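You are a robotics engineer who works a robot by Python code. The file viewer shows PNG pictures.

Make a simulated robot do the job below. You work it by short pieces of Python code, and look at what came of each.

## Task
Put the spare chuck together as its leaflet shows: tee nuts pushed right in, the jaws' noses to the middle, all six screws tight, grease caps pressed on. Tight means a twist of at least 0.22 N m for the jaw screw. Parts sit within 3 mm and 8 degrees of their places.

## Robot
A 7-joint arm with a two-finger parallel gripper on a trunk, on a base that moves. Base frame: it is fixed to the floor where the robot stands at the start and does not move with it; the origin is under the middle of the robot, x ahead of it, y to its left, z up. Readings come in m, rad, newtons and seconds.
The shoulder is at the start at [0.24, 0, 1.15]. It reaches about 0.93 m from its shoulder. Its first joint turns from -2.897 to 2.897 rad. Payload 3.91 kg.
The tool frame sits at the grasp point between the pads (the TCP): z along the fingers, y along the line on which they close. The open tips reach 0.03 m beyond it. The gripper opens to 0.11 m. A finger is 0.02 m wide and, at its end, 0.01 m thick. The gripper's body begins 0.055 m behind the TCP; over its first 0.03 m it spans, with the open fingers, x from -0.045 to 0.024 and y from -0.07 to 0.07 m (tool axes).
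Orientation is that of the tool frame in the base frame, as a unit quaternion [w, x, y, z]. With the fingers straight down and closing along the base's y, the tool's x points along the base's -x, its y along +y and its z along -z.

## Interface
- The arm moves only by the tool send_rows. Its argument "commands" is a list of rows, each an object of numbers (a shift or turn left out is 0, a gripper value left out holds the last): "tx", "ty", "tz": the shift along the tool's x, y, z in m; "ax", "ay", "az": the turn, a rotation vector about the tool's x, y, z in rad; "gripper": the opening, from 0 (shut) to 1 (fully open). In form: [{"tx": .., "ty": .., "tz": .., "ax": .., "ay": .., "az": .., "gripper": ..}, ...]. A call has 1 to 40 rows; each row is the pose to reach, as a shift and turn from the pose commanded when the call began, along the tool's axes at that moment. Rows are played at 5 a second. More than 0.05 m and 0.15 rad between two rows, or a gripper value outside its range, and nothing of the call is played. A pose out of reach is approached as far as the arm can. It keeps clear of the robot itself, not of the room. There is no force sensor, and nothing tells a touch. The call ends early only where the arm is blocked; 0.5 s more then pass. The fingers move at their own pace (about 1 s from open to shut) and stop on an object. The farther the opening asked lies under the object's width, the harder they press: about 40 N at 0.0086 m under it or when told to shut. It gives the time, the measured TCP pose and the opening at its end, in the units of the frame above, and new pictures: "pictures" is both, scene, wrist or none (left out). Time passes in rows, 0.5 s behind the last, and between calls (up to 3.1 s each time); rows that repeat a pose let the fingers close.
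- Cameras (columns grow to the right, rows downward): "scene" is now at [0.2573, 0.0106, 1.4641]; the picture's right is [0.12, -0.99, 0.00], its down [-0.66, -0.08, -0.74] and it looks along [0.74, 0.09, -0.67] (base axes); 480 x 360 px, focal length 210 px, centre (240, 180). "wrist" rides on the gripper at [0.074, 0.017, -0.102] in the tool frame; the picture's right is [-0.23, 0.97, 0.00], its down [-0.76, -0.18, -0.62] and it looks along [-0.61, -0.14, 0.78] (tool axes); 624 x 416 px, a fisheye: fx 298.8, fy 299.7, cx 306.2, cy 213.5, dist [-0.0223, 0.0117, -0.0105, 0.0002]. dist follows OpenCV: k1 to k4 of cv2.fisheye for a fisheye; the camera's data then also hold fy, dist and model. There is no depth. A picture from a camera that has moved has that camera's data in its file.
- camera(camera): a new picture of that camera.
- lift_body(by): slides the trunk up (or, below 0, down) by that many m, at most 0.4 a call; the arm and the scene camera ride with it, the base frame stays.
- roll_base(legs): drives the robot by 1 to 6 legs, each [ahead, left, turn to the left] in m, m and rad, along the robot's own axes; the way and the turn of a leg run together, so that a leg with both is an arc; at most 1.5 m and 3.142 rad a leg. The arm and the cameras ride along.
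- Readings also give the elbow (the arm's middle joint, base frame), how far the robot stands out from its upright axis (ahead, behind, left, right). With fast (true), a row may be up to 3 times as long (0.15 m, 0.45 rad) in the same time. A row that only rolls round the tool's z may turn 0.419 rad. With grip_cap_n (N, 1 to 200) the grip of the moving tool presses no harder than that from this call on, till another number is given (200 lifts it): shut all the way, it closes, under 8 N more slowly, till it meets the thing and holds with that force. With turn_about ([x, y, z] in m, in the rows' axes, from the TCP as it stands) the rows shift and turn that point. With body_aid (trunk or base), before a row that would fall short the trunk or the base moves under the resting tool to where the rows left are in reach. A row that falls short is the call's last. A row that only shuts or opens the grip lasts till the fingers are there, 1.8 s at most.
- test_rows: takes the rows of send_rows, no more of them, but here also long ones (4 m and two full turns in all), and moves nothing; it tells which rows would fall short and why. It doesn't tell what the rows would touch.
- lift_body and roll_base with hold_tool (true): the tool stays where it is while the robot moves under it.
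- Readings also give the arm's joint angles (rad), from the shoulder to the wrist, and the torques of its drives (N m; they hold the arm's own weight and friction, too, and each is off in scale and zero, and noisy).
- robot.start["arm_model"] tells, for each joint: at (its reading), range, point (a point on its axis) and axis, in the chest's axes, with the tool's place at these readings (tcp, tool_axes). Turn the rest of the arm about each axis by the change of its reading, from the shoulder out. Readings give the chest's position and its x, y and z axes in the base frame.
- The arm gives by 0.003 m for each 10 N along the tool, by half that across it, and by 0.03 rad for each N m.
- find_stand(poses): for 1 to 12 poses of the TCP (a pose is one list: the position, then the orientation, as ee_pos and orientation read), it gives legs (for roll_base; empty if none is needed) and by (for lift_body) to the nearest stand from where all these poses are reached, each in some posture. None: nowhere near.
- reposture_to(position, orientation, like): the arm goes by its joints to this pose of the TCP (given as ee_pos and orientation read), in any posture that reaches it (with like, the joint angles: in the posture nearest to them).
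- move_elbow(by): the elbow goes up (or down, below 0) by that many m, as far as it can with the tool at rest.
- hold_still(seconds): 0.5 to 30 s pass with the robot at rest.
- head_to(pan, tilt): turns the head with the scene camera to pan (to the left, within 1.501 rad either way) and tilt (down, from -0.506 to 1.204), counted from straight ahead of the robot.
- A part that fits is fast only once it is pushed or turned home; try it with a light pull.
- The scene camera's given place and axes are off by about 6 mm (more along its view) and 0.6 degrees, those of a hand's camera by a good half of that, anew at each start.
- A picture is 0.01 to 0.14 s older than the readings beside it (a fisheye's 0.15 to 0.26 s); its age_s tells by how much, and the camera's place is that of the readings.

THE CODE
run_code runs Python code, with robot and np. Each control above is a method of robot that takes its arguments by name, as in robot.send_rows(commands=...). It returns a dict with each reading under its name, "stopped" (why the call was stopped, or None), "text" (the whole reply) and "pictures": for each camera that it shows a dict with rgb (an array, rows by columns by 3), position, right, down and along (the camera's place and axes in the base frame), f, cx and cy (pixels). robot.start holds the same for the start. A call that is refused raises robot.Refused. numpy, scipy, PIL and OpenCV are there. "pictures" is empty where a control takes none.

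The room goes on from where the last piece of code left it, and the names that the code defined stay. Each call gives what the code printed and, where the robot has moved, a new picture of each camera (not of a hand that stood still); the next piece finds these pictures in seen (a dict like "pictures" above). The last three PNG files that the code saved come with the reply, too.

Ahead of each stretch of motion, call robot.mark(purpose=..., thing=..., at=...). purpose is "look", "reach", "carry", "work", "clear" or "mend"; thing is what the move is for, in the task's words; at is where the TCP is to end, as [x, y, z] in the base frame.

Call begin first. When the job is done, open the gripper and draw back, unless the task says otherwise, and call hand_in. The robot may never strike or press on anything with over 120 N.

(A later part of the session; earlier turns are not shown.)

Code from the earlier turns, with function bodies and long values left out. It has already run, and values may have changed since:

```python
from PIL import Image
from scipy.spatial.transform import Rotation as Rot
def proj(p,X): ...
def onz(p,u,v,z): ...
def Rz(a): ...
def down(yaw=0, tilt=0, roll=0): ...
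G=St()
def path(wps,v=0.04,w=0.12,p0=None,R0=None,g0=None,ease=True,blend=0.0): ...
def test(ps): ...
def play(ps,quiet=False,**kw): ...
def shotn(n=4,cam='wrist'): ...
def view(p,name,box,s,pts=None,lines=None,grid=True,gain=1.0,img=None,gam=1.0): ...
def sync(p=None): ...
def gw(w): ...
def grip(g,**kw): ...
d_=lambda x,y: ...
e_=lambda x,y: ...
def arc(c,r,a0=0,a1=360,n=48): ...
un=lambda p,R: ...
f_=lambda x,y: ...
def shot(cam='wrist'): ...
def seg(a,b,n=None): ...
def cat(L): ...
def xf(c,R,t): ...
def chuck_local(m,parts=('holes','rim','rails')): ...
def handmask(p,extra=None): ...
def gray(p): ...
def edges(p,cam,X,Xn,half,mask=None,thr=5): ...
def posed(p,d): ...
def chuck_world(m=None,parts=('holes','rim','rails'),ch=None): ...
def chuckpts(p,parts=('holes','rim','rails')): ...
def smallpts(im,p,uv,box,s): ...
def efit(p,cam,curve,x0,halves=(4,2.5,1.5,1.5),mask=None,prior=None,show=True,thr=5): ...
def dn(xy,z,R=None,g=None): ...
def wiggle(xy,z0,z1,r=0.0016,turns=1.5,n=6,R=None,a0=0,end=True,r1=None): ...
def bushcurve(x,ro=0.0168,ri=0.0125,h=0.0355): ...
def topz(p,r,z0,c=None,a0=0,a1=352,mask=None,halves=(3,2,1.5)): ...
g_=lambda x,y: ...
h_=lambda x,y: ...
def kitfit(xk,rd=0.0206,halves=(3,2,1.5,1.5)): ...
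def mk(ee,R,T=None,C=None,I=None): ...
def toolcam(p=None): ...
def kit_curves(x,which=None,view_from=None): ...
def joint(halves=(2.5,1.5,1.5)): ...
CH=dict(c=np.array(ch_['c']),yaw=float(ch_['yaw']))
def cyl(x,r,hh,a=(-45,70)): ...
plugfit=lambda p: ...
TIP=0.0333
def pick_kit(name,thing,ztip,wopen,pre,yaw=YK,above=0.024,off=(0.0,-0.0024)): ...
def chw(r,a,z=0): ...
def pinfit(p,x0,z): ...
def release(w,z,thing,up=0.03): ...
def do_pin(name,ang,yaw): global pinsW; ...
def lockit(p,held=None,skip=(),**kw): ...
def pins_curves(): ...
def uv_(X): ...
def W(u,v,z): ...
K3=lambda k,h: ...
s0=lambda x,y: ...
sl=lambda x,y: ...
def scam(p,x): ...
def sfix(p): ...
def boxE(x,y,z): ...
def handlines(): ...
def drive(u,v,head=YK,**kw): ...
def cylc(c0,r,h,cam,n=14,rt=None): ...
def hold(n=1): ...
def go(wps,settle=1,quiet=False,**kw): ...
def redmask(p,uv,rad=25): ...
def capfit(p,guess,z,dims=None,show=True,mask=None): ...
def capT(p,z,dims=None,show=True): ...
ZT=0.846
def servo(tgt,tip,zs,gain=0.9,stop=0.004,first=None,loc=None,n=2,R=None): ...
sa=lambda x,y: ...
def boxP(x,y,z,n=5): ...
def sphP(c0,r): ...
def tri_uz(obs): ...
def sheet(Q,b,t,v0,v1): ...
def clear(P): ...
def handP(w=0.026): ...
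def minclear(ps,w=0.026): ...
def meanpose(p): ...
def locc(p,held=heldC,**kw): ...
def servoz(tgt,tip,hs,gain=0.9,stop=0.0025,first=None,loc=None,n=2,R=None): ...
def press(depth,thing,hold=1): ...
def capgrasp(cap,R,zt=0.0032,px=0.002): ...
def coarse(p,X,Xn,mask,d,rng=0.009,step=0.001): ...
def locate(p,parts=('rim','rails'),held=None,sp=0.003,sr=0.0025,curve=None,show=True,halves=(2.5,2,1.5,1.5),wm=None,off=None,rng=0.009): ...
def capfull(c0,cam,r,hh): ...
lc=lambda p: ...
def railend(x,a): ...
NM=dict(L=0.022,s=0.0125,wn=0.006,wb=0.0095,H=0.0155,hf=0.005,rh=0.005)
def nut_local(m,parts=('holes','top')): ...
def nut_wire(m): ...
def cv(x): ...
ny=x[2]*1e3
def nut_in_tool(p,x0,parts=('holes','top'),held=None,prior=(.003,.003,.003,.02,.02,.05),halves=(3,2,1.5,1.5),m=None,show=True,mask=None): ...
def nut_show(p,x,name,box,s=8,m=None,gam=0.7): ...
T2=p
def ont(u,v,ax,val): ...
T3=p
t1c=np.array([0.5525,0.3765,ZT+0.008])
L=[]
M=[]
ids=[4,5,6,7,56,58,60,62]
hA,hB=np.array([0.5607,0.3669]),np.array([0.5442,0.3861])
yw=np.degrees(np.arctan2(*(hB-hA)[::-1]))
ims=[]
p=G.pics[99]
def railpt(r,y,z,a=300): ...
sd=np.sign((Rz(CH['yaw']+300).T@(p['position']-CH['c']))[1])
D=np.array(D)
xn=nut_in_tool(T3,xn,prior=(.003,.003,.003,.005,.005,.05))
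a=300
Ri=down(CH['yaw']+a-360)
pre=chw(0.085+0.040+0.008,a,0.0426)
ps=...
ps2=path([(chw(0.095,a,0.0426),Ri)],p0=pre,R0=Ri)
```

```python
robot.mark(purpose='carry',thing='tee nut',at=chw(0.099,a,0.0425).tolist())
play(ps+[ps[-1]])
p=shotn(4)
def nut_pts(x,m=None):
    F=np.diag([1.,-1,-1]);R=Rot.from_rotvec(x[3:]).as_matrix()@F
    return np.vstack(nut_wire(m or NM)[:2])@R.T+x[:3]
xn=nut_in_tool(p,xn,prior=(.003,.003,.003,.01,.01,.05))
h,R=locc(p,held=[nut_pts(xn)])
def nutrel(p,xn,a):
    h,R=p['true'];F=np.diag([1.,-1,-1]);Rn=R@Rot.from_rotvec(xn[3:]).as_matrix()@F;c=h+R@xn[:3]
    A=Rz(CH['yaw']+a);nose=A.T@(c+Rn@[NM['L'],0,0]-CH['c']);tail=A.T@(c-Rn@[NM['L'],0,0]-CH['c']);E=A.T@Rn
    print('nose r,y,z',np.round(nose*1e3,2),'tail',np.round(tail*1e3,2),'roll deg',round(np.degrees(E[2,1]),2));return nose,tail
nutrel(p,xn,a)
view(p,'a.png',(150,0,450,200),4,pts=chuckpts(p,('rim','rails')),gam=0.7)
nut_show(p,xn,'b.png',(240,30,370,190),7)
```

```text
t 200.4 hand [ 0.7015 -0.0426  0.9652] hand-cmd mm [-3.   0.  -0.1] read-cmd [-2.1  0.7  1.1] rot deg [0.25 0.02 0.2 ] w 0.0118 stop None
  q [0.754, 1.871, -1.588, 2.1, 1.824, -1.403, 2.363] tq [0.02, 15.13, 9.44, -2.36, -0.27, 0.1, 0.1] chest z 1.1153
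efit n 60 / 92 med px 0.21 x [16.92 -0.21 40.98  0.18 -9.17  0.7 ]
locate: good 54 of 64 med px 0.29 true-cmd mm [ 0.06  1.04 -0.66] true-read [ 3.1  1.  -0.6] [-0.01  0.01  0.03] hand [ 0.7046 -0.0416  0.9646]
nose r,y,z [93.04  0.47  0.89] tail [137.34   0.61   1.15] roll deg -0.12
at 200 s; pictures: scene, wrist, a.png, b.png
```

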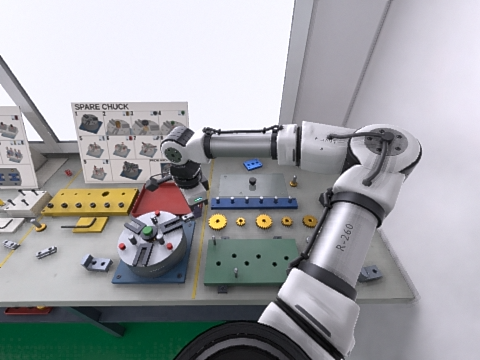

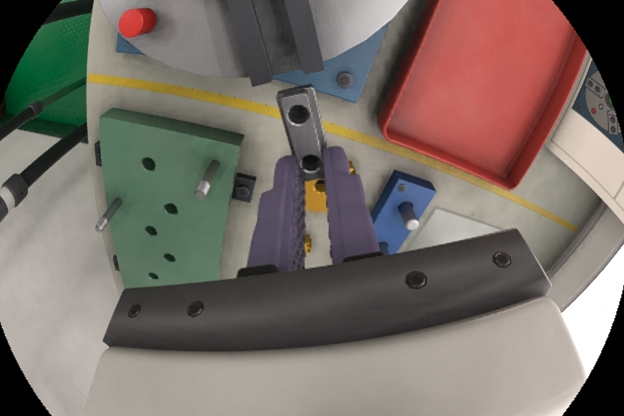

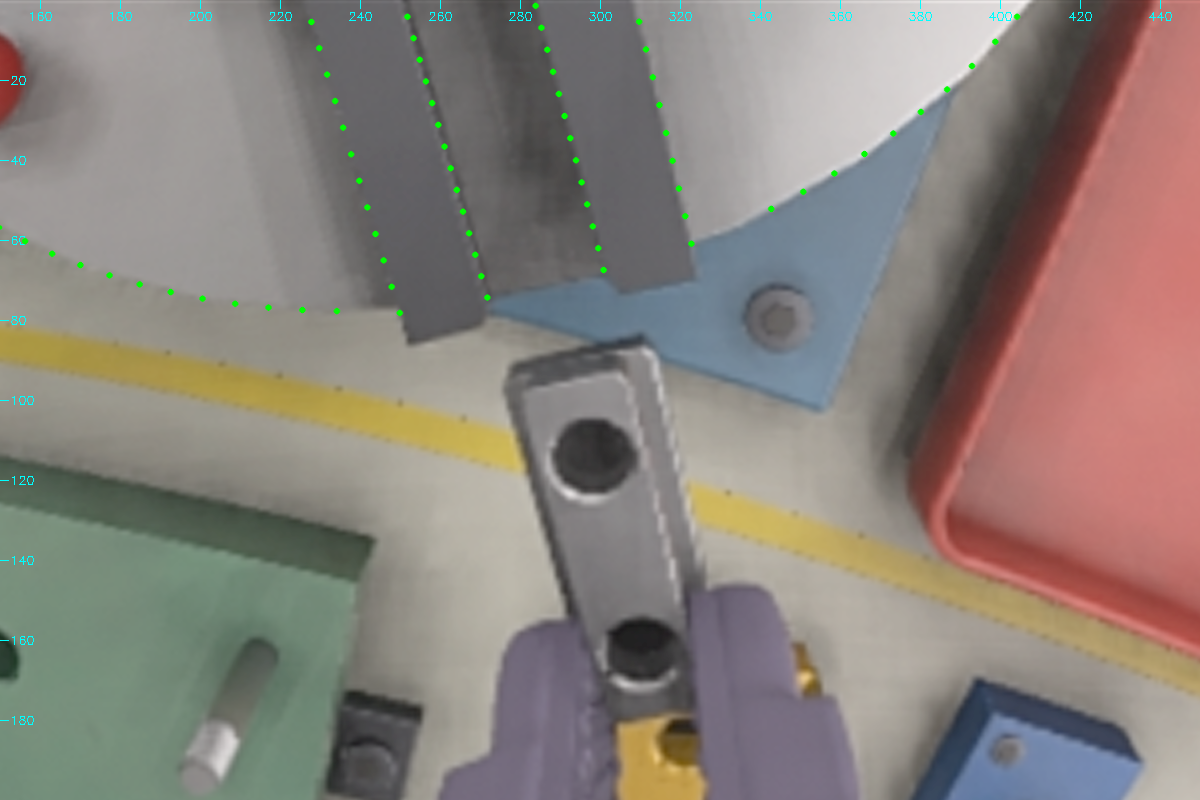

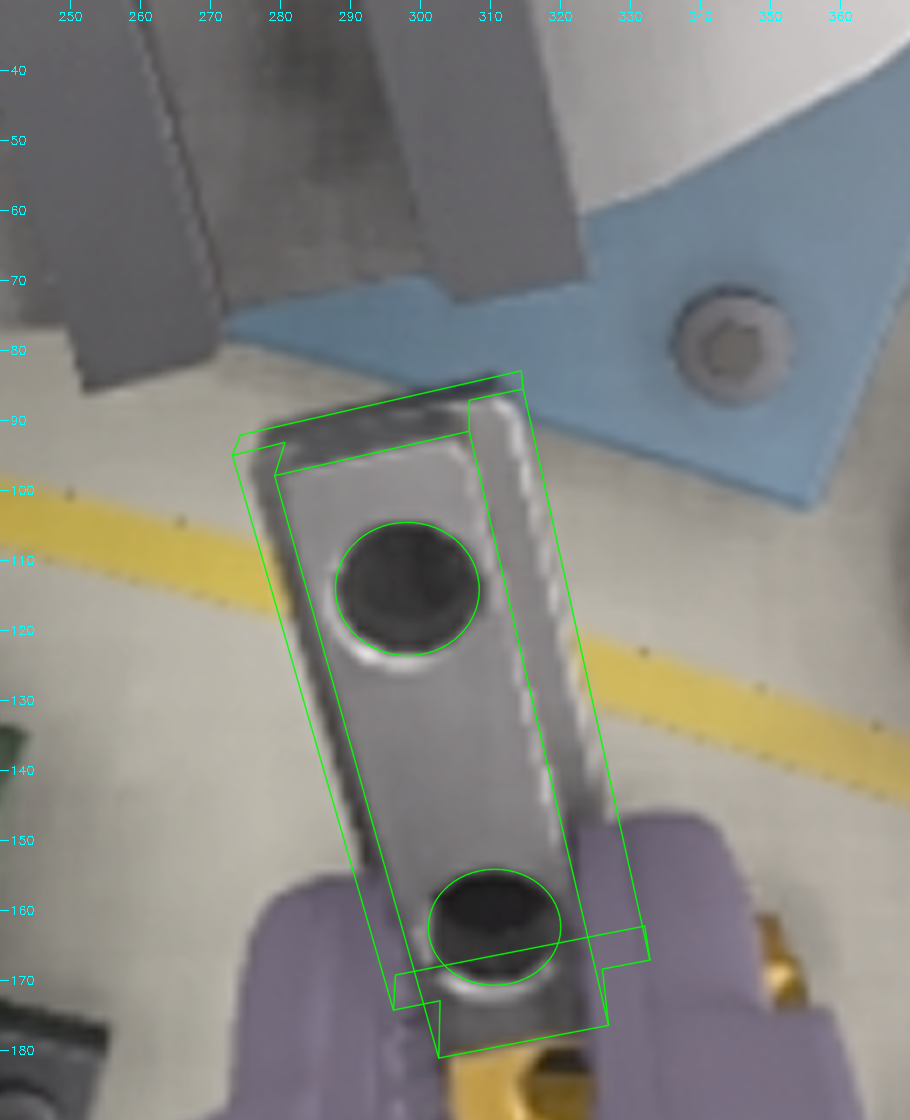

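```python
def nutstep(p,xn,a,r,zt=0.0009,gain=0.8,n=3,show=True):
    nose,tail=nutrel(p,xn,a);A=Rz(CH['yaw']+a)
    d=A@np.array([r-nose[0],-gain*nose[1],gain*(zt-nose[2])]);k=max(1,int(np.ceil(np.linalg.norm(d)/0.005)));p0=G.p.copy()
    rr=play([(p0+d*min(1,(i+1)/k),G.R,G.g) for i in range(k+1)],quiet=True)
    p=shotn(n);xn=nut_in_tool(p,xn,prior=(.003,.003,.003,.02,.02,.05),parts=('holes','top'));locc(p,held=[nut_pts(xn)],off=OFF)
    print('lag (r,y,z)',np.round(A.T@(p['true'][0]-G.p)*1e3,2),'tq',rr['joint torques'],rr['stopped']);nutrel(p,xn,a)
    return p,xn
OFF=p['true'][0]-p['rd'][0]
p,xn=nutstep(p,xn,a,0.087)
nose,tail=nutrel(p,xn,a)
if abs(nose[1])<0.0008 and abs(nose[2]-0.0009)<0.0008:
    p,xn=nutstep(p,xn,a,0.0815)
view(p,'a.png',(230,30,380,190),7,gam=0.7);
```

```text
nose r,y,z [93.04  0.47  0.89] tail [137.34   0.61   1.15] roll deg -0.12
efit n 58 / 92 med px 0.2 x [ 16.72  -0.2   41.3   -1.5  -15.78  -3.95]
locate: good 51 of 63 med px 0.2 true-cmd mm [ 3.41 -1.84  0.12] true-read [ 0.5 -3.   0.5] [-0.01  0.02  0.03] hand [ 0.7038 -0.0401  0.9654]
lag (r,y,z) [3.62 1.4  0.12] tq [0.68, 16.14, 10.34, -2.68, -0.06, -0.04, 0.07] None
nose r,y,z [91.62  0.48  1.17] tail [135.91   0.95   1.77] roll deg -0.08
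nose r,y,z [91.62  0.48  1.17] tail [135.91   0.95   1.77] roll deg -0.08
nose r,y,z [91.62  0.48  1.17] tail [135.91   0.95   1.77] roll deg -0.08
efit n 60 / 92 med px 0.21 x [ 16.64  -0.22  41.31  -2.85 -19.28  -2.45]
locate: good 63 of 78 med px 0.29 true-cmd mm [ 2.81 -1.45  0.51] true-read [ 0.1 -2.3  0.5] [-0.02  0.    0.02] hand [ 0.6963 -0.0323  0.9656]
lag (r,y,z) [2.93 1.2  0.51] tq [1.12, 15.57, 9.8, -2.03, -0.07, 0.06, 0.09] None
nose r,y,z [80.88  0.05  1.26] tail [125.18   0.36   2.  ] roll deg -0.26
at 202 s; pictures: scene, wrist, a.png
```

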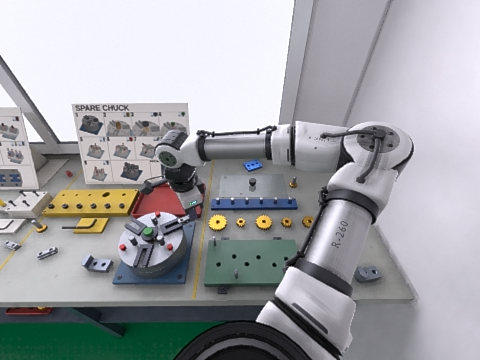

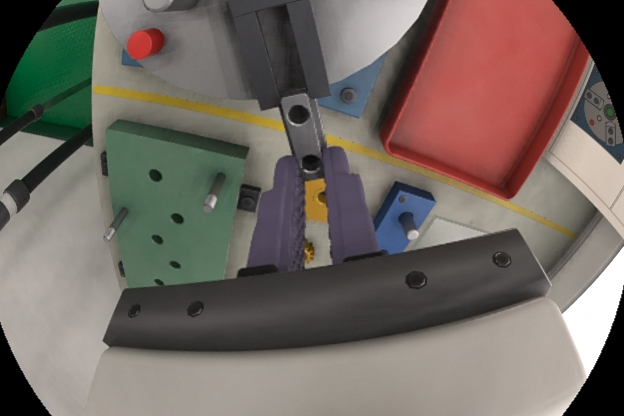

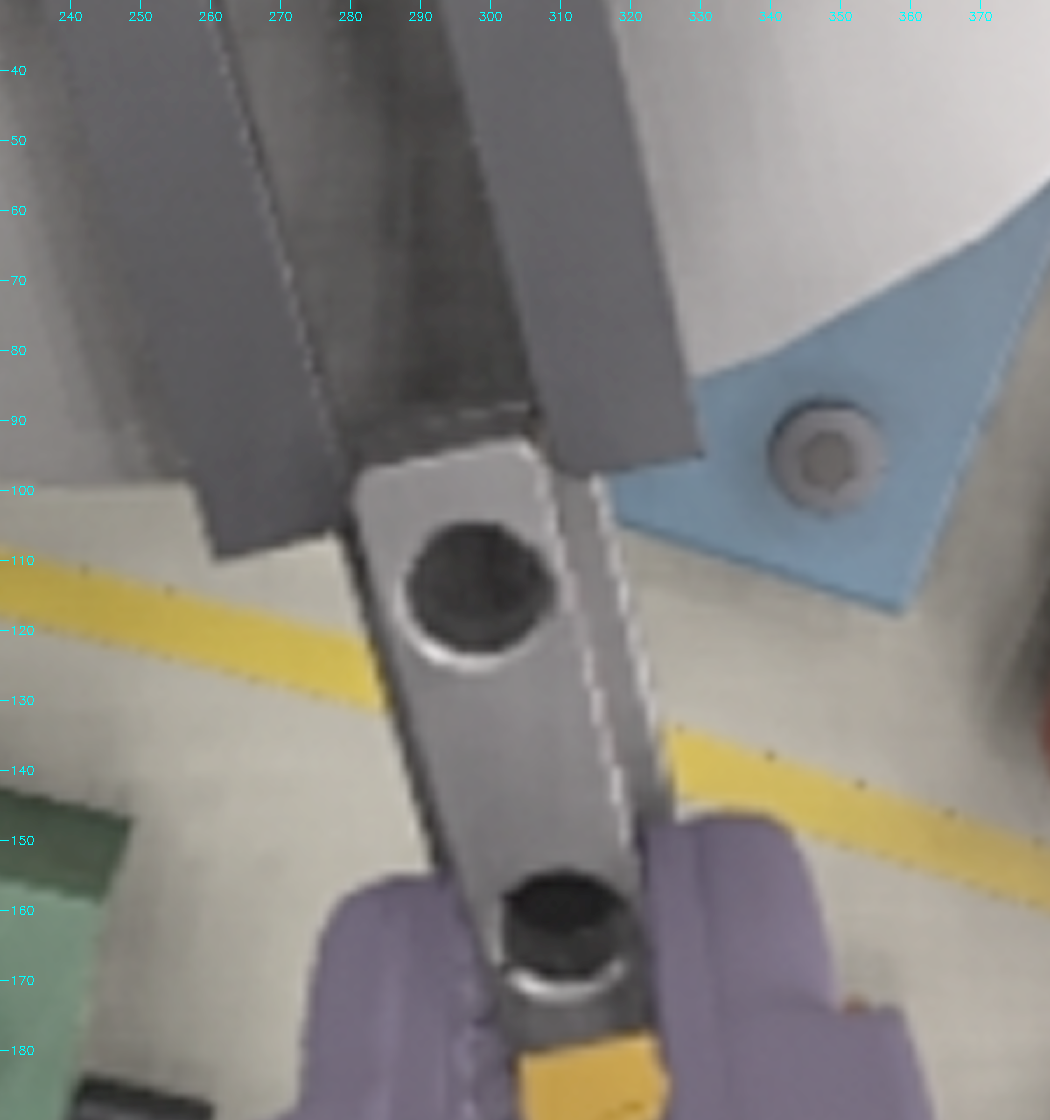

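```python
p,xn=nutstep(p,xn,a,0.0585,zt=0.0007)
view(p,'a.png',(230,30,380,190),7,gam=0.7);
```

```text
nose r,y,z [80.88  0.05  1.26] tail [125.18   0.36   2.  ] roll deg -0.26
efit n 60 / 92 med px 0.2 x [ 16.46  -0.28  41.51  -3.7  -22.96  -1.31]
locate: good 68 of 87 med px 0.21 true-cmd mm [ 4.91 -3.7  -0.02] true-read [ 2.  -3.7 -1.2] [0.   0.04 0.03] hand [ 0.6838 -0.0175  0.9646]
lag (r,y,z) [ 6.    1.34 -0.02] tq [0.21, 15.01, 8.76, -1.65, -0.12, 0.17, 0.03] None
nose r,y,z [61.74 -0.01  0.01] tail [106.03   0.35   0.9 ] roll deg -0.25
at 203 s; pictures: scene, wrist, a.png
```

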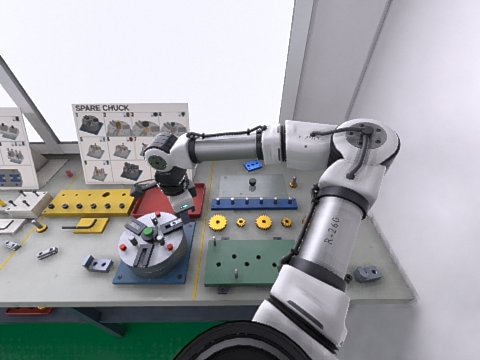

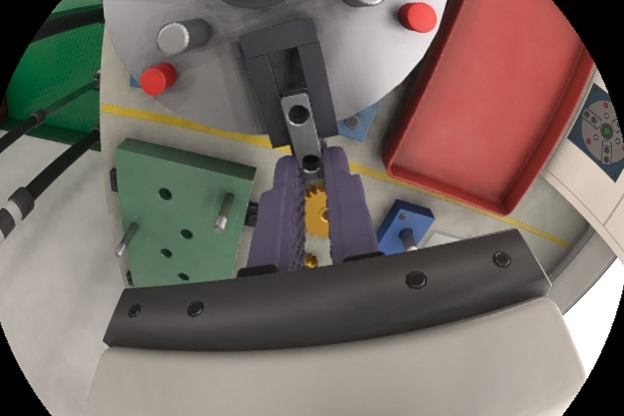

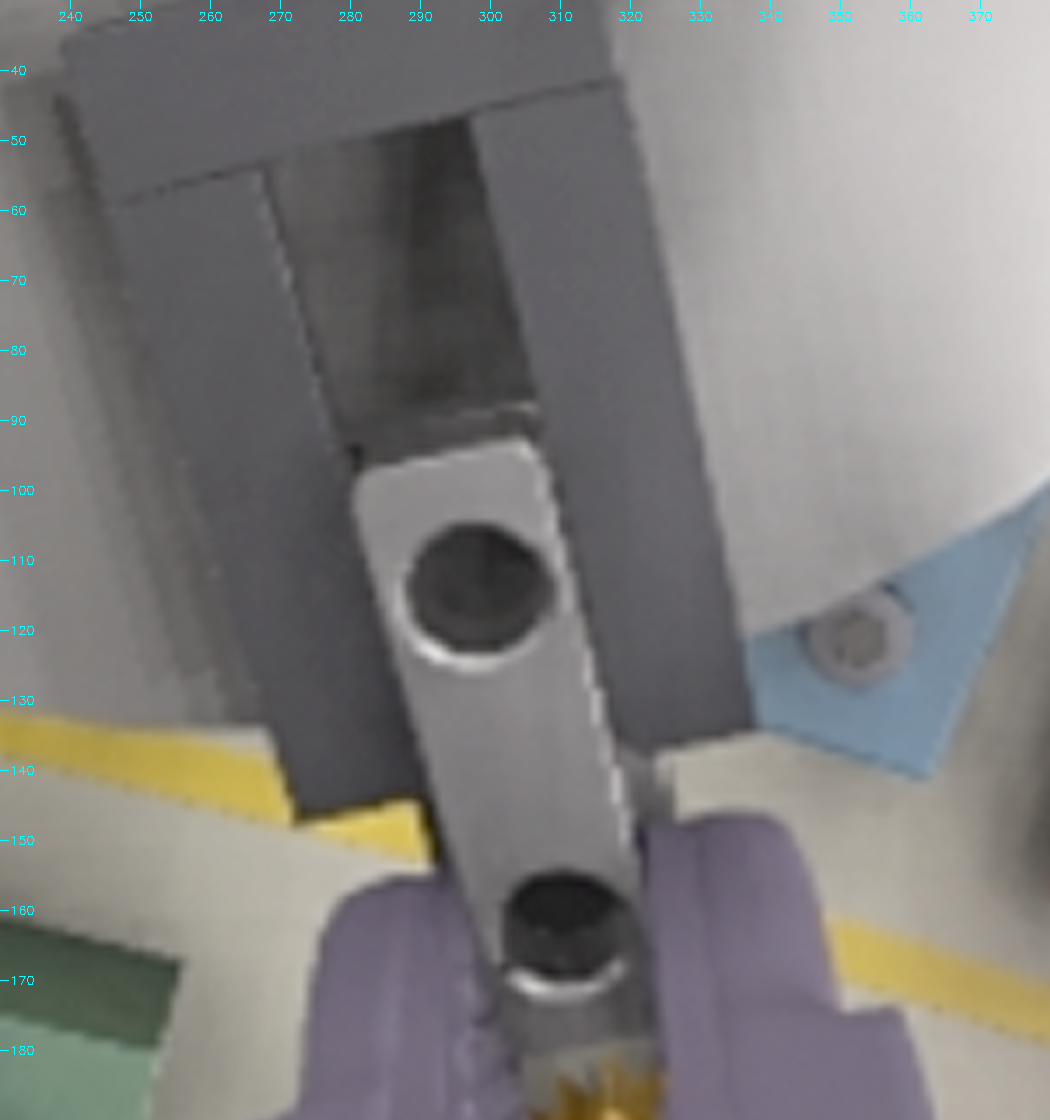

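```python
A=Rz(CH['yaw']+a);er=A[:,0]
play([(G.p-er*0.004,G.R,G.g)]*2,quiet=True)
p=shotn(3);xn=nut_in_tool(p,xn,prior=(.003,.003,.003,.02,.02,.05));locc(p,held=[nut_pts(xn)],off=OFF);nose,tail=nutrel(p,xn,a)
print('lag',A.T@(p['true'][0]-G.p)*1e3,G.last['joint torques'])
if nose[0]<0.0605:
    robot.mark(purpose='work',thing='tee nut',at=chw(0.095,a,0.040).tolist())
    grip(gw(0.022),quiet=True)
    # commanded radius: back until the fingers' front is 4 mm behind the tail
    rc=(A.T@(G.p-CH['c']))[0];back=tail[0]+0.0105+0.004-rc
    print('back',back)
    q=G.p+er*back+[0,0,-0.002]
    play(path([(q,None,None,0.012)])+[(q,G.R,G.g)])
    p=shotn(3);locc(p,held=None,off=OFF);print('hand r,y,z',A.T@(p['true'][0]-CH['c'])*1e3)
view(p,'a.png',(230,0,380,190),6,gam=0.7);
```

```text
efit n 59 / 92 med px 0.2 x [ 16.36  -0.25  41.67  -4.34 -25.34  -3.79]
locate: good 78 of 95 med px 0.19 true-cmd mm [ 4.45 -3.21  0.06] true-read [ 0.8 -1.  -0.6] [-0.01  0.06  0.06] hand [ 0.6808 -0.014   0.9647]
nose r,y,z [57.29 -0.01 -0.23] tail [101.57   0.3    0.89] roll deg -0.16
lag [5.3299 1.3059 0.0563] [-1.37, 14.7, 9.65, -1.25, 0.2, 0.96, 0.07]
back 0.025610568493265887
t 206.2 hand [ 0.6936 -0.0299  0.9622] hand-cmd mm [ 0.6  0.4 -0.4] read-cmd [ 1.1 -0.8  0.5] rot deg [-0.02  0.1   0.17] w 0.0226 stop None
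  q [0.721, 1.862, -1.602, 2.108, 1.808, -1.396, 2.405] tq [0.57, 15.23, 10.18, -2.37, -0.24, 0.0, 0.04] chest z 1.1203
locate: good 70 of 88 med px 0.2 true-cmd mm [ 0.01  2.75 -1.12] true-read [-3.7  1.3 -0.1] [-0.01  0.03  0.06] hand [ 0.693  -0.0275  0.9615]
hand r,y,z [113.9904   0.9891  38.82  ]
at 206 s; pictures: scene, wrist, a.png
```

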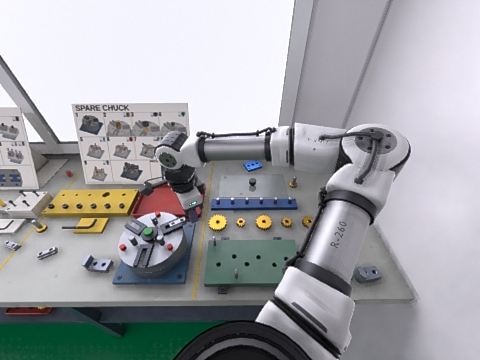

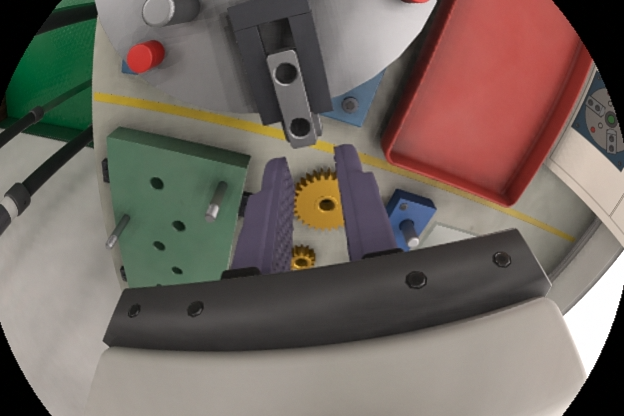

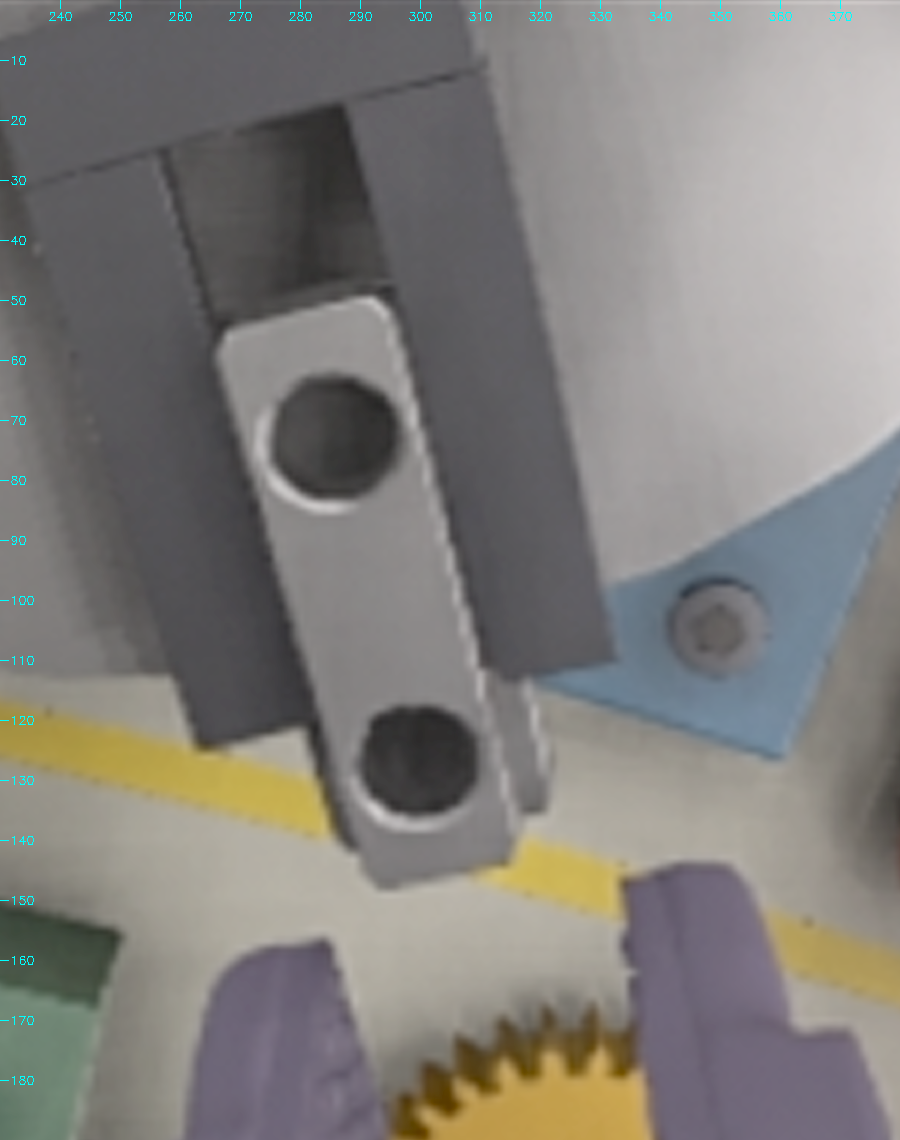

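```python
grip(0.0,quiet=True)
rc=(A.T@(G.p-CH['c']));print(rc*1e3)
q=G.p+er*(0.0897-rc[0])
play(path([(q+er*0.004,None,None,0.008),(q,None,None,0.004)])+[(q,G.R,G.g)])
p=shotn(4);locc(p,held=None,off=OFF);print('hand r,y,z',A.T@(p['true'][0]-CH['c'])*1e3)
def nut_in_slot(p,a,r0=0.063,show=True):
    A=Rz(CH['yaw']+a);C=nut_local(NM,('holes',))
    cv=lambda x:xf(C,A,CH['c']+A@np.array([x[0],x[1],x[2]]))
    x=efit(p,p,cv,[r0,0,0],halves=(5,3,2,1.5),mask=handmask(p),prior=[.005,.002,.0005],show=show)
    print('nut centre r',round(x[0]*1e3,2),'nose',round((x[0]-NM['L'])*1e3,2));return x
nut_in_slot(p,a)
view(p,'a.png',(230,20,380,190),6,gam=0.7);
```

```text
[116.0741  -0.7999  39.9391]
t 208.3 hand [ 0.6784 -0.0118  0.9637] hand-cmd mm [ 2.6 -1.6  1.1] read-cmd [ 1.5 -0.5  1.1] rot deg [-0.16 -0.03  0.19] w 0.0 stop None
  q [0.663, 1.88, -1.606, 2.119, 1.817, -1.386, 2.471] tq [-1.7, 15.01, 10.63, -1.18, 0.36, 0.98, 0.05] chest z 1.1185
locate: good 78 of 121 med px 0.33 true-cmd mm [ 4.67 -0.88 -1.21] true-read [-1.  -0.3 -1.7] [-0.02  0.07  0.06] hand [ 0.6805 -0.0111  0.9614]
hand r,y,z [93.4021  2.1756 38.7277]
efit n 39 / 48 med px 0.19 x [63.13 -0.08  0.42]
nut centre r 63.13 nose 40.98
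at 208 s; pictures: scene, wrist, a.png
```

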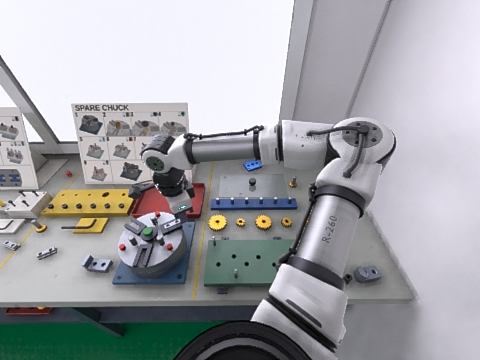

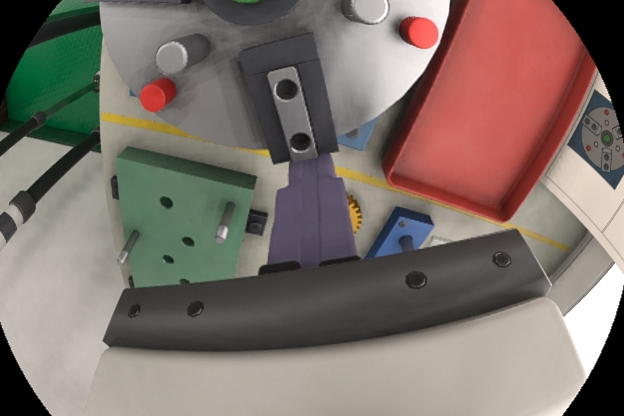

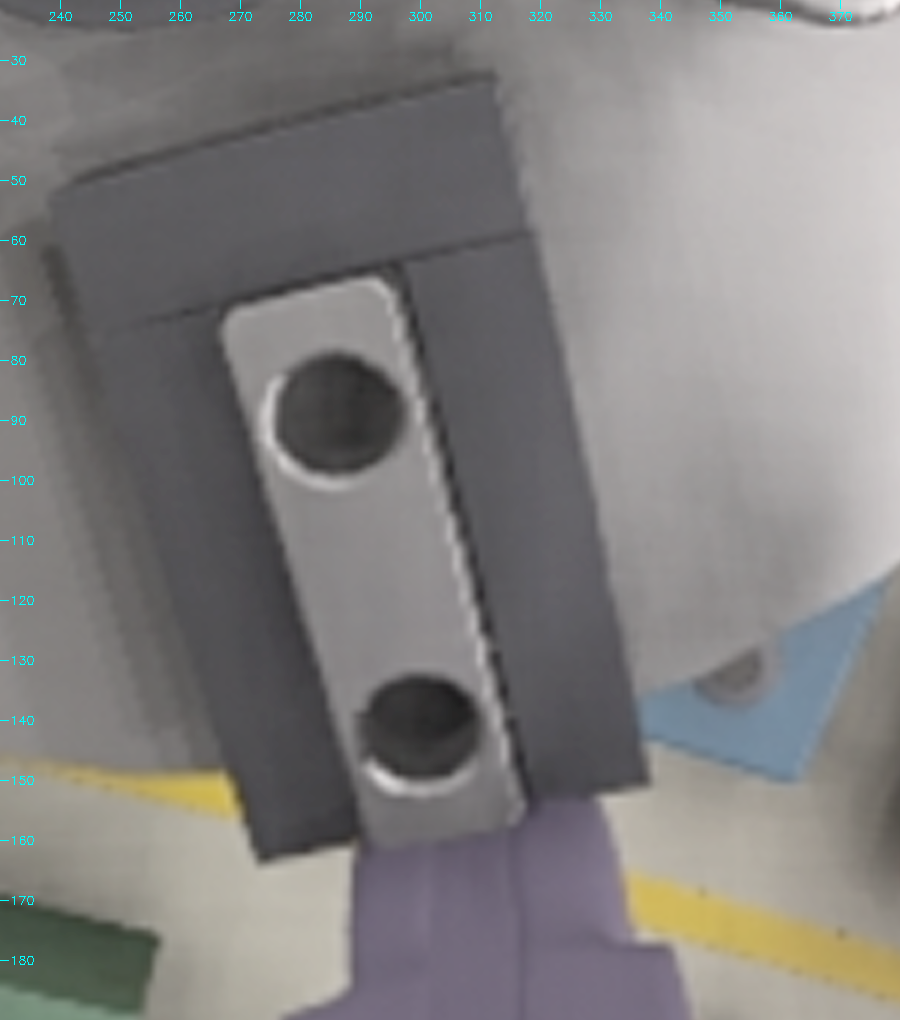

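```python
def nutW(a,m=None):
    A=Rz(CH['yaw']+a);return np.vstack(nut_wire(NM)[:2])@A.T+chw(0.063,a)
def yawsteps(p0,p1,y0,y1,g=None,v=None,n=None):
    n=n or int(np.ceil(abs(y1-y0)/80));p0=np.array(p0,float);p1=np.array(p1,float)
    return [(p0+(p1-p0)*(i+1)/n,down(y0+(y1-y0)*(i+1)/n),g)+((v,) if v else ()) for i in range(n)]
ny=131.3;nc=np.array([0.552,0.3768,ZT]);g=nc+Rz(ny)@[0.017,0,0];zg=ZT+0.0080+TIP
y0=CH['yaw']-60
w1=chw(0.108,300,0.05);w2=chw(0.10,300,0.095);w3=np.r_[g[:2]+[0.01,-0.06],0.99]
ps=path([(w1,None,None,0.015),(w2,down(y0+12),None,0.03)]+yawsteps(w2,w3,y0+12,ny-15,gw(0.028))+[((*g[:2],zg+0.055),down(ny),gw(0.028),0.03),((*g[:2],zg+0.028),down(ny),gw(0.028),0.015)],w=0.14,blend=0.7)
print(len(ps));test(ps)
ps2=path([((*g[:2],zg),down(ny))],p0=ps[-1][0],R0=ps[-1][1]);test(ps+ps2);print(minclear(ps)[::3])
```

```text
28
would fall short: row 26, 27, 28 (row 26: joint 3, 7 at its end (1 is at the shoulder); short by 0.009 m and 2.496 rad; another posture of the arm reaches the last pose; with body_aid the robot looks for a place from which the rows are in reach)
would fall short: row 26, 27, 28, 29 (row 26: joint 3, 7 at its end (1 is at the shoulder); short by 0.009 m and 2.496 rad; another posture of the arm reaches the last pose; with body_aid the robot looks for a place from which the rows are in reach)
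[(228, 'body'), (249, 'body'), (268, 'body'), (283, 'fing'), (278, 'body'), (277, 'body'), (287, 'body'), (301, 'body'), (285, 'body'), (267, 'body')]
at 208 s; pictures: scene, wrist
```

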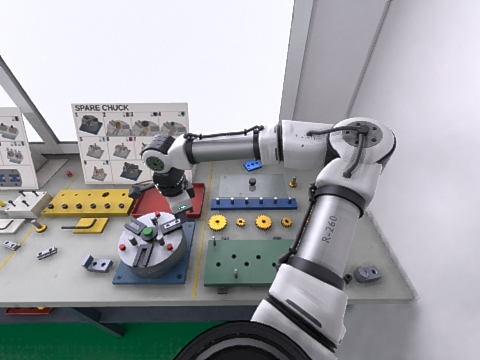

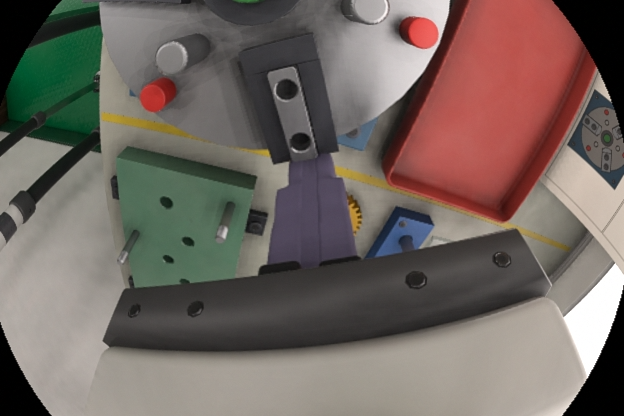

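```python
def torows(ps,p0=None,R0=None):
    p0=G.p if p0 is None else p0;R0=G.R if R0 is None else R0;rows=[];pa=np.zeros(3)
    for p,R,g in ps:
        t=R0.T@(p-p0);a=Rot.from_matrix(R0.T@R).as_rotvec();n=np.linalg.norm(a)
        if n>1e-6: a=min([a*(n+2*np.pi*k)/n for k in(-1,0,1)],key=lambda b:np.linalg.norm(b-pa))
        pa=a
        r=dict(tx=float(t[0]),ty=float(t[1]),tz=float(t[2]),ax=float(a[0]),ay=float(a[1]),az=float(a[2]))
        if g is not None: r['gripper']=float(np.clip(g,0,1))
        rows.append(r)
    return rows
test(ps+ps2);
```

```text
every row is in reach
at 208 s; pictures: scene, wrist
```

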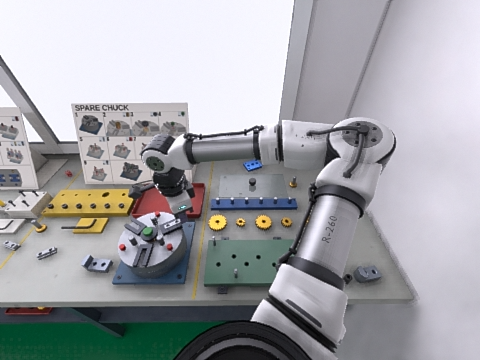

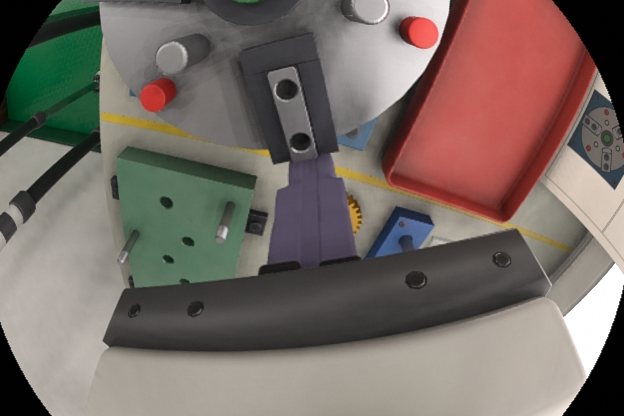

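```python
robot.mark(purpose='clear',thing='tee nut',at=w2.tolist())
robot.mark(purpose='reach',thing='tee nut',at=[g[0],g[1],zg])
play(ps+[ps[-1]])
def find_nut(p,nc,ny,tag='a.png'):
    h,R=meanpose(p);C=nut_local(NM);mask=handmask(p)
    X,Xn=xf(C,Rz(ny),nc);d=coarse(p,X,Xn,mask,p['dv'],rng=0.007)
    c0=onz(p,*proj(p,nc-d+[0,0,NM['H']]),ZT+NM['H'])
    cv=lambda x:xf(C,Rz(x[3]*1e3),x[:3])
    x=efit(p,p,cv,[c0[0],c0[1],ZT,ny/1e3],halves=(4,2.5,1.5,1.5),mask=mask,prior=[.005,.005,.001,.01])
    u,v=proj(p,x[:3]).round()
    view(p,tag,(u-70,v-70,u+70,v+70),6,gam=0.7,lines=[proj(p,w@Rz(x[3]*1e3).T+x[:3]) for w in nut_wire(NM)])
    return x[:3],x[3]*1e3
p=shotn(3);nc2,ny2=find_nut(p,nc,ny)
```

```text
t 214.3 hand [0.5424 0.391  0.9154] hand-cmd mm [1.6 1.4 0.1] read-cmd [1.7 0.5 0.8] rot deg [-0.15 -0.11 -0.05] w 0.0277 stop None
  q [-0.564, 1.576, -1.59, 1.021, 1.583, -1.56, -0.525] tq [0.98, 24.52, 9.49, -0.16, -0.29, 0.08, 0.07] chest z 1.1249
efit n 89 / 92 med px 0.2 x [549.71 376.05 844.03 131.62]
at 214 s; pictures: scene, wrist, a.png
```

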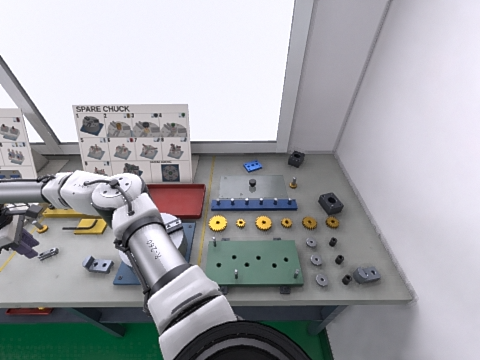

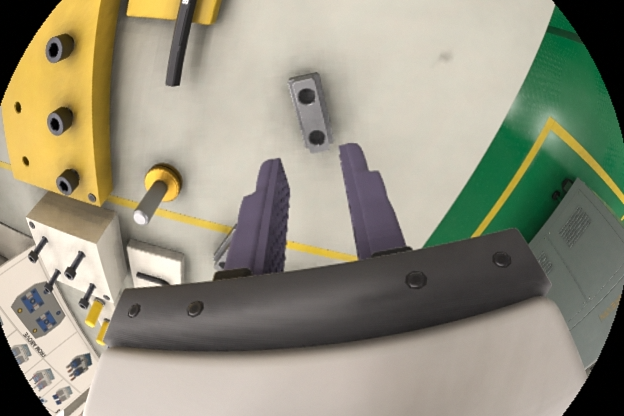

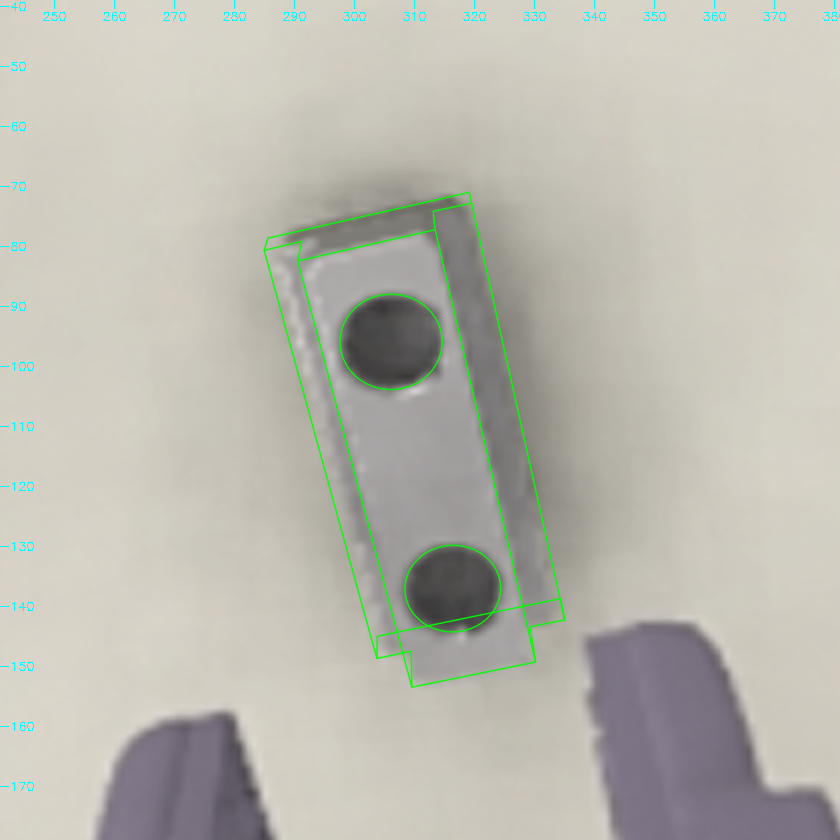

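```python
def grab_nut(p,nc,ny,dz=0.0):
    g=nc+Rz(ny)@[0.0175,0,0];off=p['true'][0]-G.p;zg=(nc[2]+ZT)/2+0.0078+TIP-0.0005+dz;xy=g[:2]-off[:2]*0.7;Rg=down(ny)
    go([((*xy,zg+0.012),Rg,gw(0.028)),((*xy,zg),Rg,gw(0.028),0.008)],v=0.012,quiet=True)
    p=shotn(3);h,R=meanpose(p);x0=np.r_[R.T@(nc-h),0,0,0];print('expected',x0[:3]*1e3,'table by readings',(h[2]-ZT)*1e3)
    xn=nut_in_tool(p,x0,prior=(.003,.003,.003,.003,.003,.05),halves=(4,3,2,1.5))
    if 0.0395<xn[2]<0.0432 and 0.0145<xn[0]<0.020 and abs(xn[1])<0.0025:
        grip(0.0);p=shotn(4);xn=nut_in_tool(p,xn,prior=(.003,.003,.003,.003,.003,.05));meanpose(p)
    else: print('NOT CLOSED')
    nut_show(p,xn,'a.png',(250,70,370,200));return p,xn
p,xn=grab_nut(p,nc2,ny2)
```

```text
expected [17.1957 -0.6167 41.352 ] table by readings 39.338496083912375
efit n 88 / 92 med px 0.2 x [17.13 -1.05 40.08 -0.05 -0.39  7.99]
t 216.3 hand [0.5379 0.3884 0.8847] hand-cmd mm [ 0.3 -0.2 -0.9] read-cmd [-0.9  0.5 -0. ] rot deg [-0.07 -0.22  0.14] w 0.0168 stop None
  q [-0.562, 1.529, -1.6, 1.037, 1.548, -1.525, -0.518] tq [0.54, 24.25, 8.99, -0.26, -0.16, -0.06, 0.03] chest z 1.1249
efit n 80 / 92 med px 0.3 x [ 17.31  -0.5   37.32  -0.15  -1.3  -10.86]
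at 216 s; pictures: scene, wrist, a.png
```

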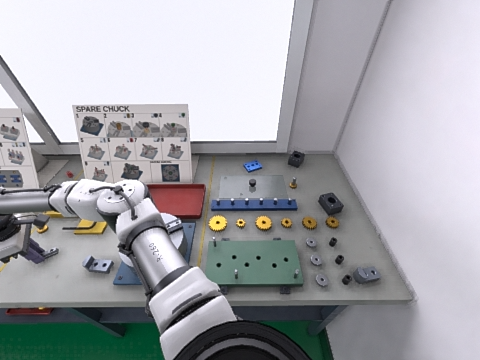

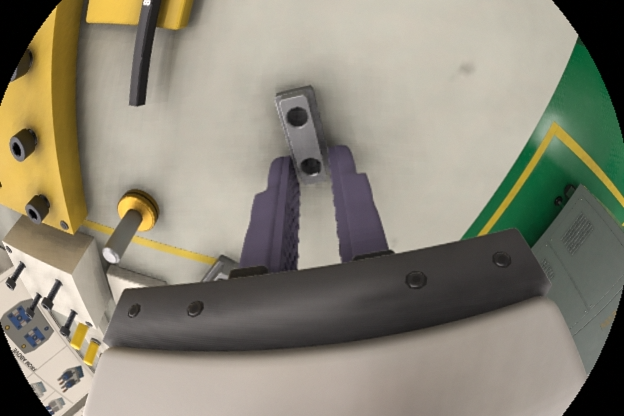

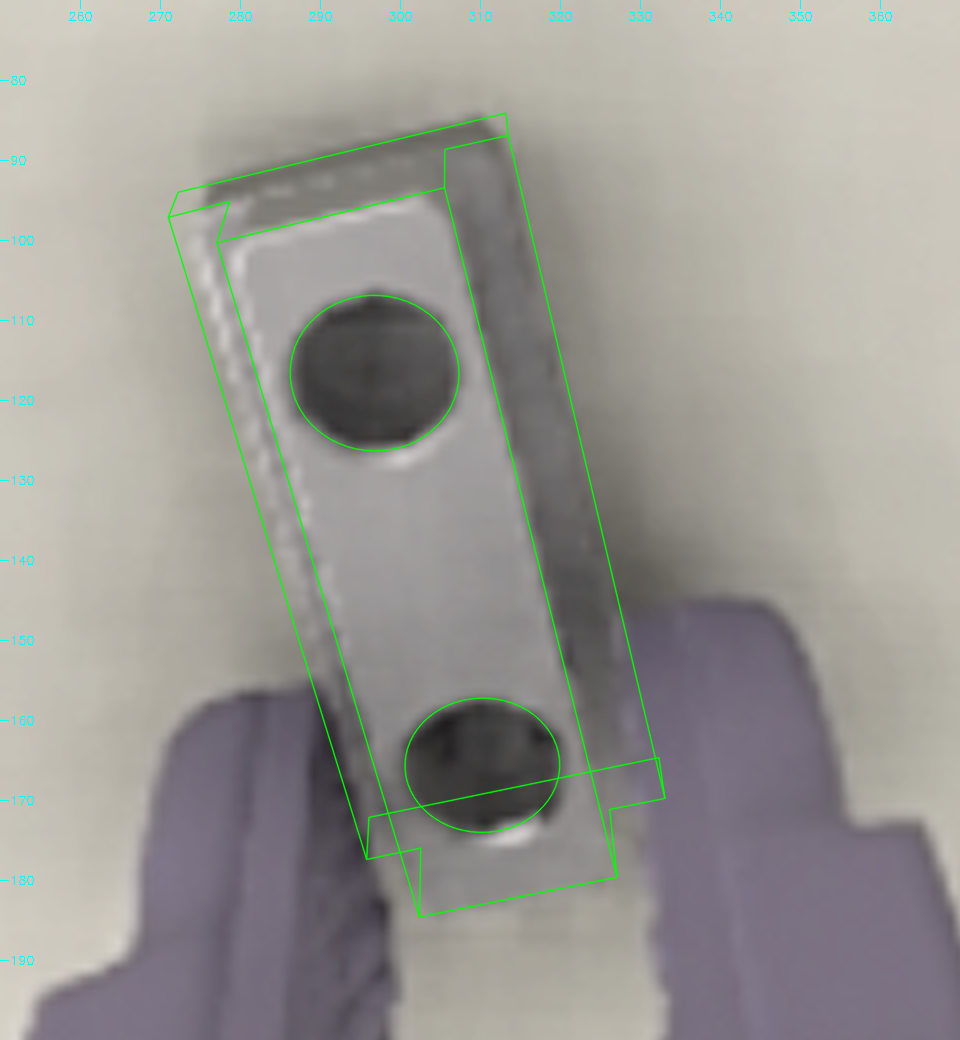

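```python
robot.mark(purpose='mend',thing='tee nut',at=(G.p+[0,0,0.0028]).tolist())
grip(gw(0.024),quiet=True)
play([(G.p+[0,0,0.003],G.R,G.g)],quiet=True)
grip(0.0);p=shotn(4);h,R=meanpose(p);print('table by readings',(h[2]-ZT)*1e3)
xn=nut_in_tool(p,np.r_[0.017,-0.0003,0.041,0,0,0],prior=(.003,.003,.003,.003,.003,.05))
xh=nut_in_tool(p,np.r_[0.017,-0.0003,0.041,0,0,0],prior=(.003,.003,.003,.003,.003,.05),parts=('holes',))
xh3=nut_in_tool(T3,np.r_[0.017,-0.0003,0.041,0,0,0],prior=(.003,.003,.003,.003,.003,.05),parts=('holes',))
nut_show(p,xn,'a.png',(250,70,370,200));T4=p
```

```text
t 218.6 hand [0.5366 0.3896 0.8875] hand-cmd mm [-0.9  1.  -1.1] read-cmd [ 0.3  0.5 -1. ] rot deg [-0.07 -0.19  0.2 ] w 0.0114 stop None
  q [-0.56, 1.532, -1.597, 1.042, 1.548, -1.531, -0.515] tq [0.62, 24.5, 9.3, -0.25, -0.2, -0.03, 0.06] chest z 1.1249
table by readings 42.36012765081709
efit n 60 / 92 med px 0.2 x [ 17.85  -0.52  40.82  -0.02  -0.22 -20.7 ]
efit n 33 / 48 med px 0.2 x [ 17.97  -0.45  40.62   0.02   0.   -20.28]
efit n 35 / 48 med px 0.13 x [17.07 -0.35 41.02  0.    0.04 21.31]
at 219 s; pictures: scene, wrist, a.png
```

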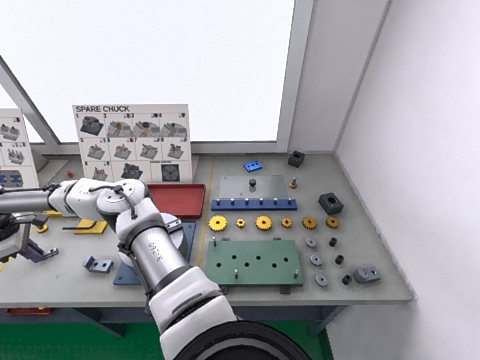

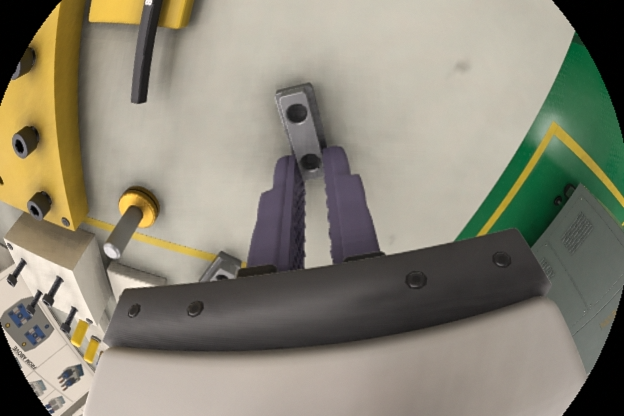

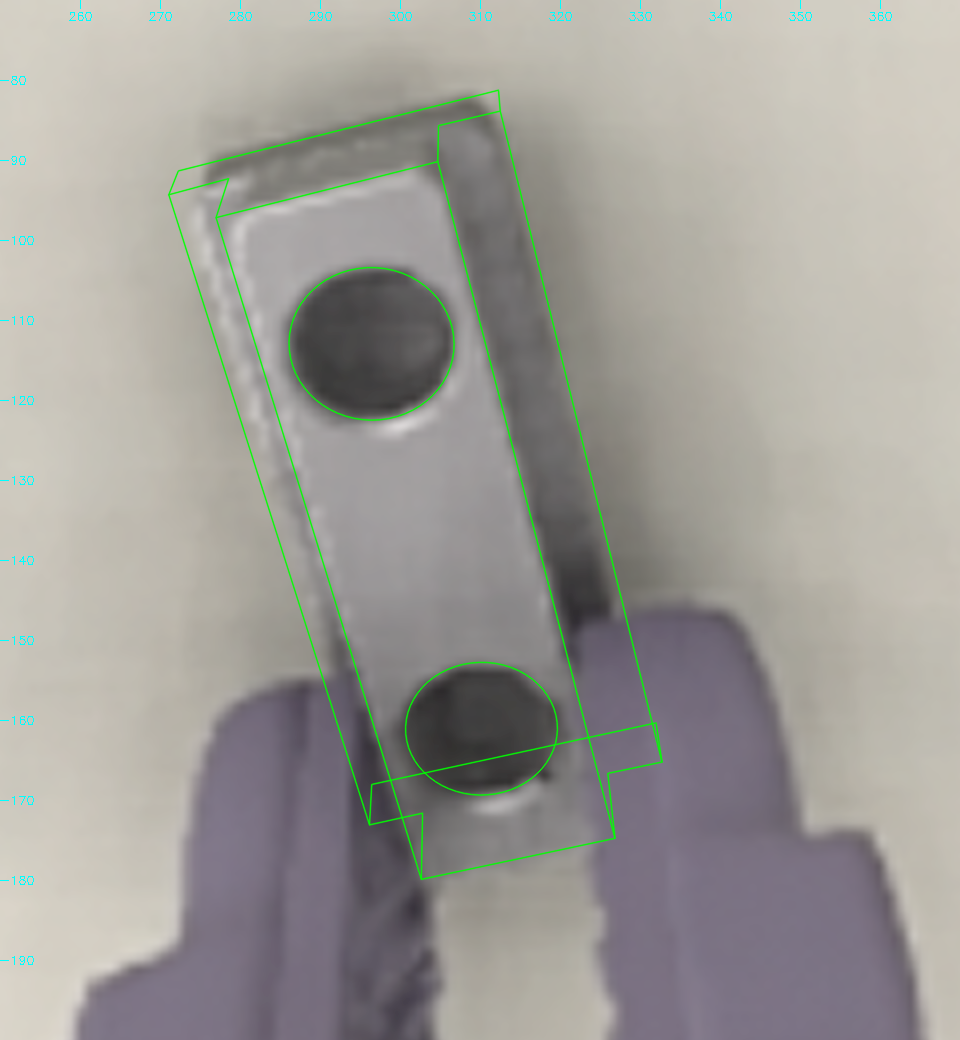

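```python
a=60;A=Rz(CH['yaw']+a);er=A[:,0];Ri=down(CH['yaw']+a)
pre=chw(0.085+0.040+0.007,a,0.0422)
ps=path([((G.p[0],G.p[1],0.915),None,None,0.02),((0.575,0.335,0.965),down(ny2-18)),(chw(0.15,a,0.052),Ri),(pre,Ri,None,0.01)],blend=0.8,w=0.13)
test(ps);print(minclear(ps)[::3])
robot.mark(purpose='carry',thing='tee nut',at=chw(0.097,a,0.042).tolist())
play(ps+[ps[-1]])
p=shotn(4);xn=nut_in_tool(p,xn,prior=(.003,.003,.001,.003,.003,.05))
h,R=locc(p,held=[nut_pts(xn)]);nutrel(p,xn,a);OFF=p['true'][0]-p['rd'][0]
view(p,'a.png',(150,0,450,200),4,pts=chuckpts(p,('rim','rails')),gam=0.7);
```

```text
every row is in reach
[(263, 'body'), (268, 'body'), (244, 'body'), (209, 'body'), (208, 'body')]
t 221.6 hand [0.6631 0.1829 0.9643] hand-cmd mm [ 0.8 -0.  -0.5] read-cmd [ 0.6 -0.9  0.4] rot deg [-0.23 -0.24  0.13] w 0.0114 stop None
  q [0.105, 1.644, -1.525, 1.672, 1.646, -1.611, 0.518] tq [0.12, 19.74, 11.1, -1.38, -0.19, -0.06, 0.04] chest z 1.1254
efit n 58 / 92 med px 0.31 x [ 17.83  -0.23  39.76   0.01  -0.12 -11.65]
locate: good 52 of 66 med px 0.21 true-cmd mm [ 2.28  0.61 -1.31] true-read [ 1.5  0.6 -0.8] [ 0.    0.01 -0.02] hand [0.6646 0.1836 0.9635]
nose r,y,z [93.27 -2.72  1.22] tail [137.57  -2.12   1.12] roll deg 0.29
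at 222 s; pictures: scene, wrist, a.png
```

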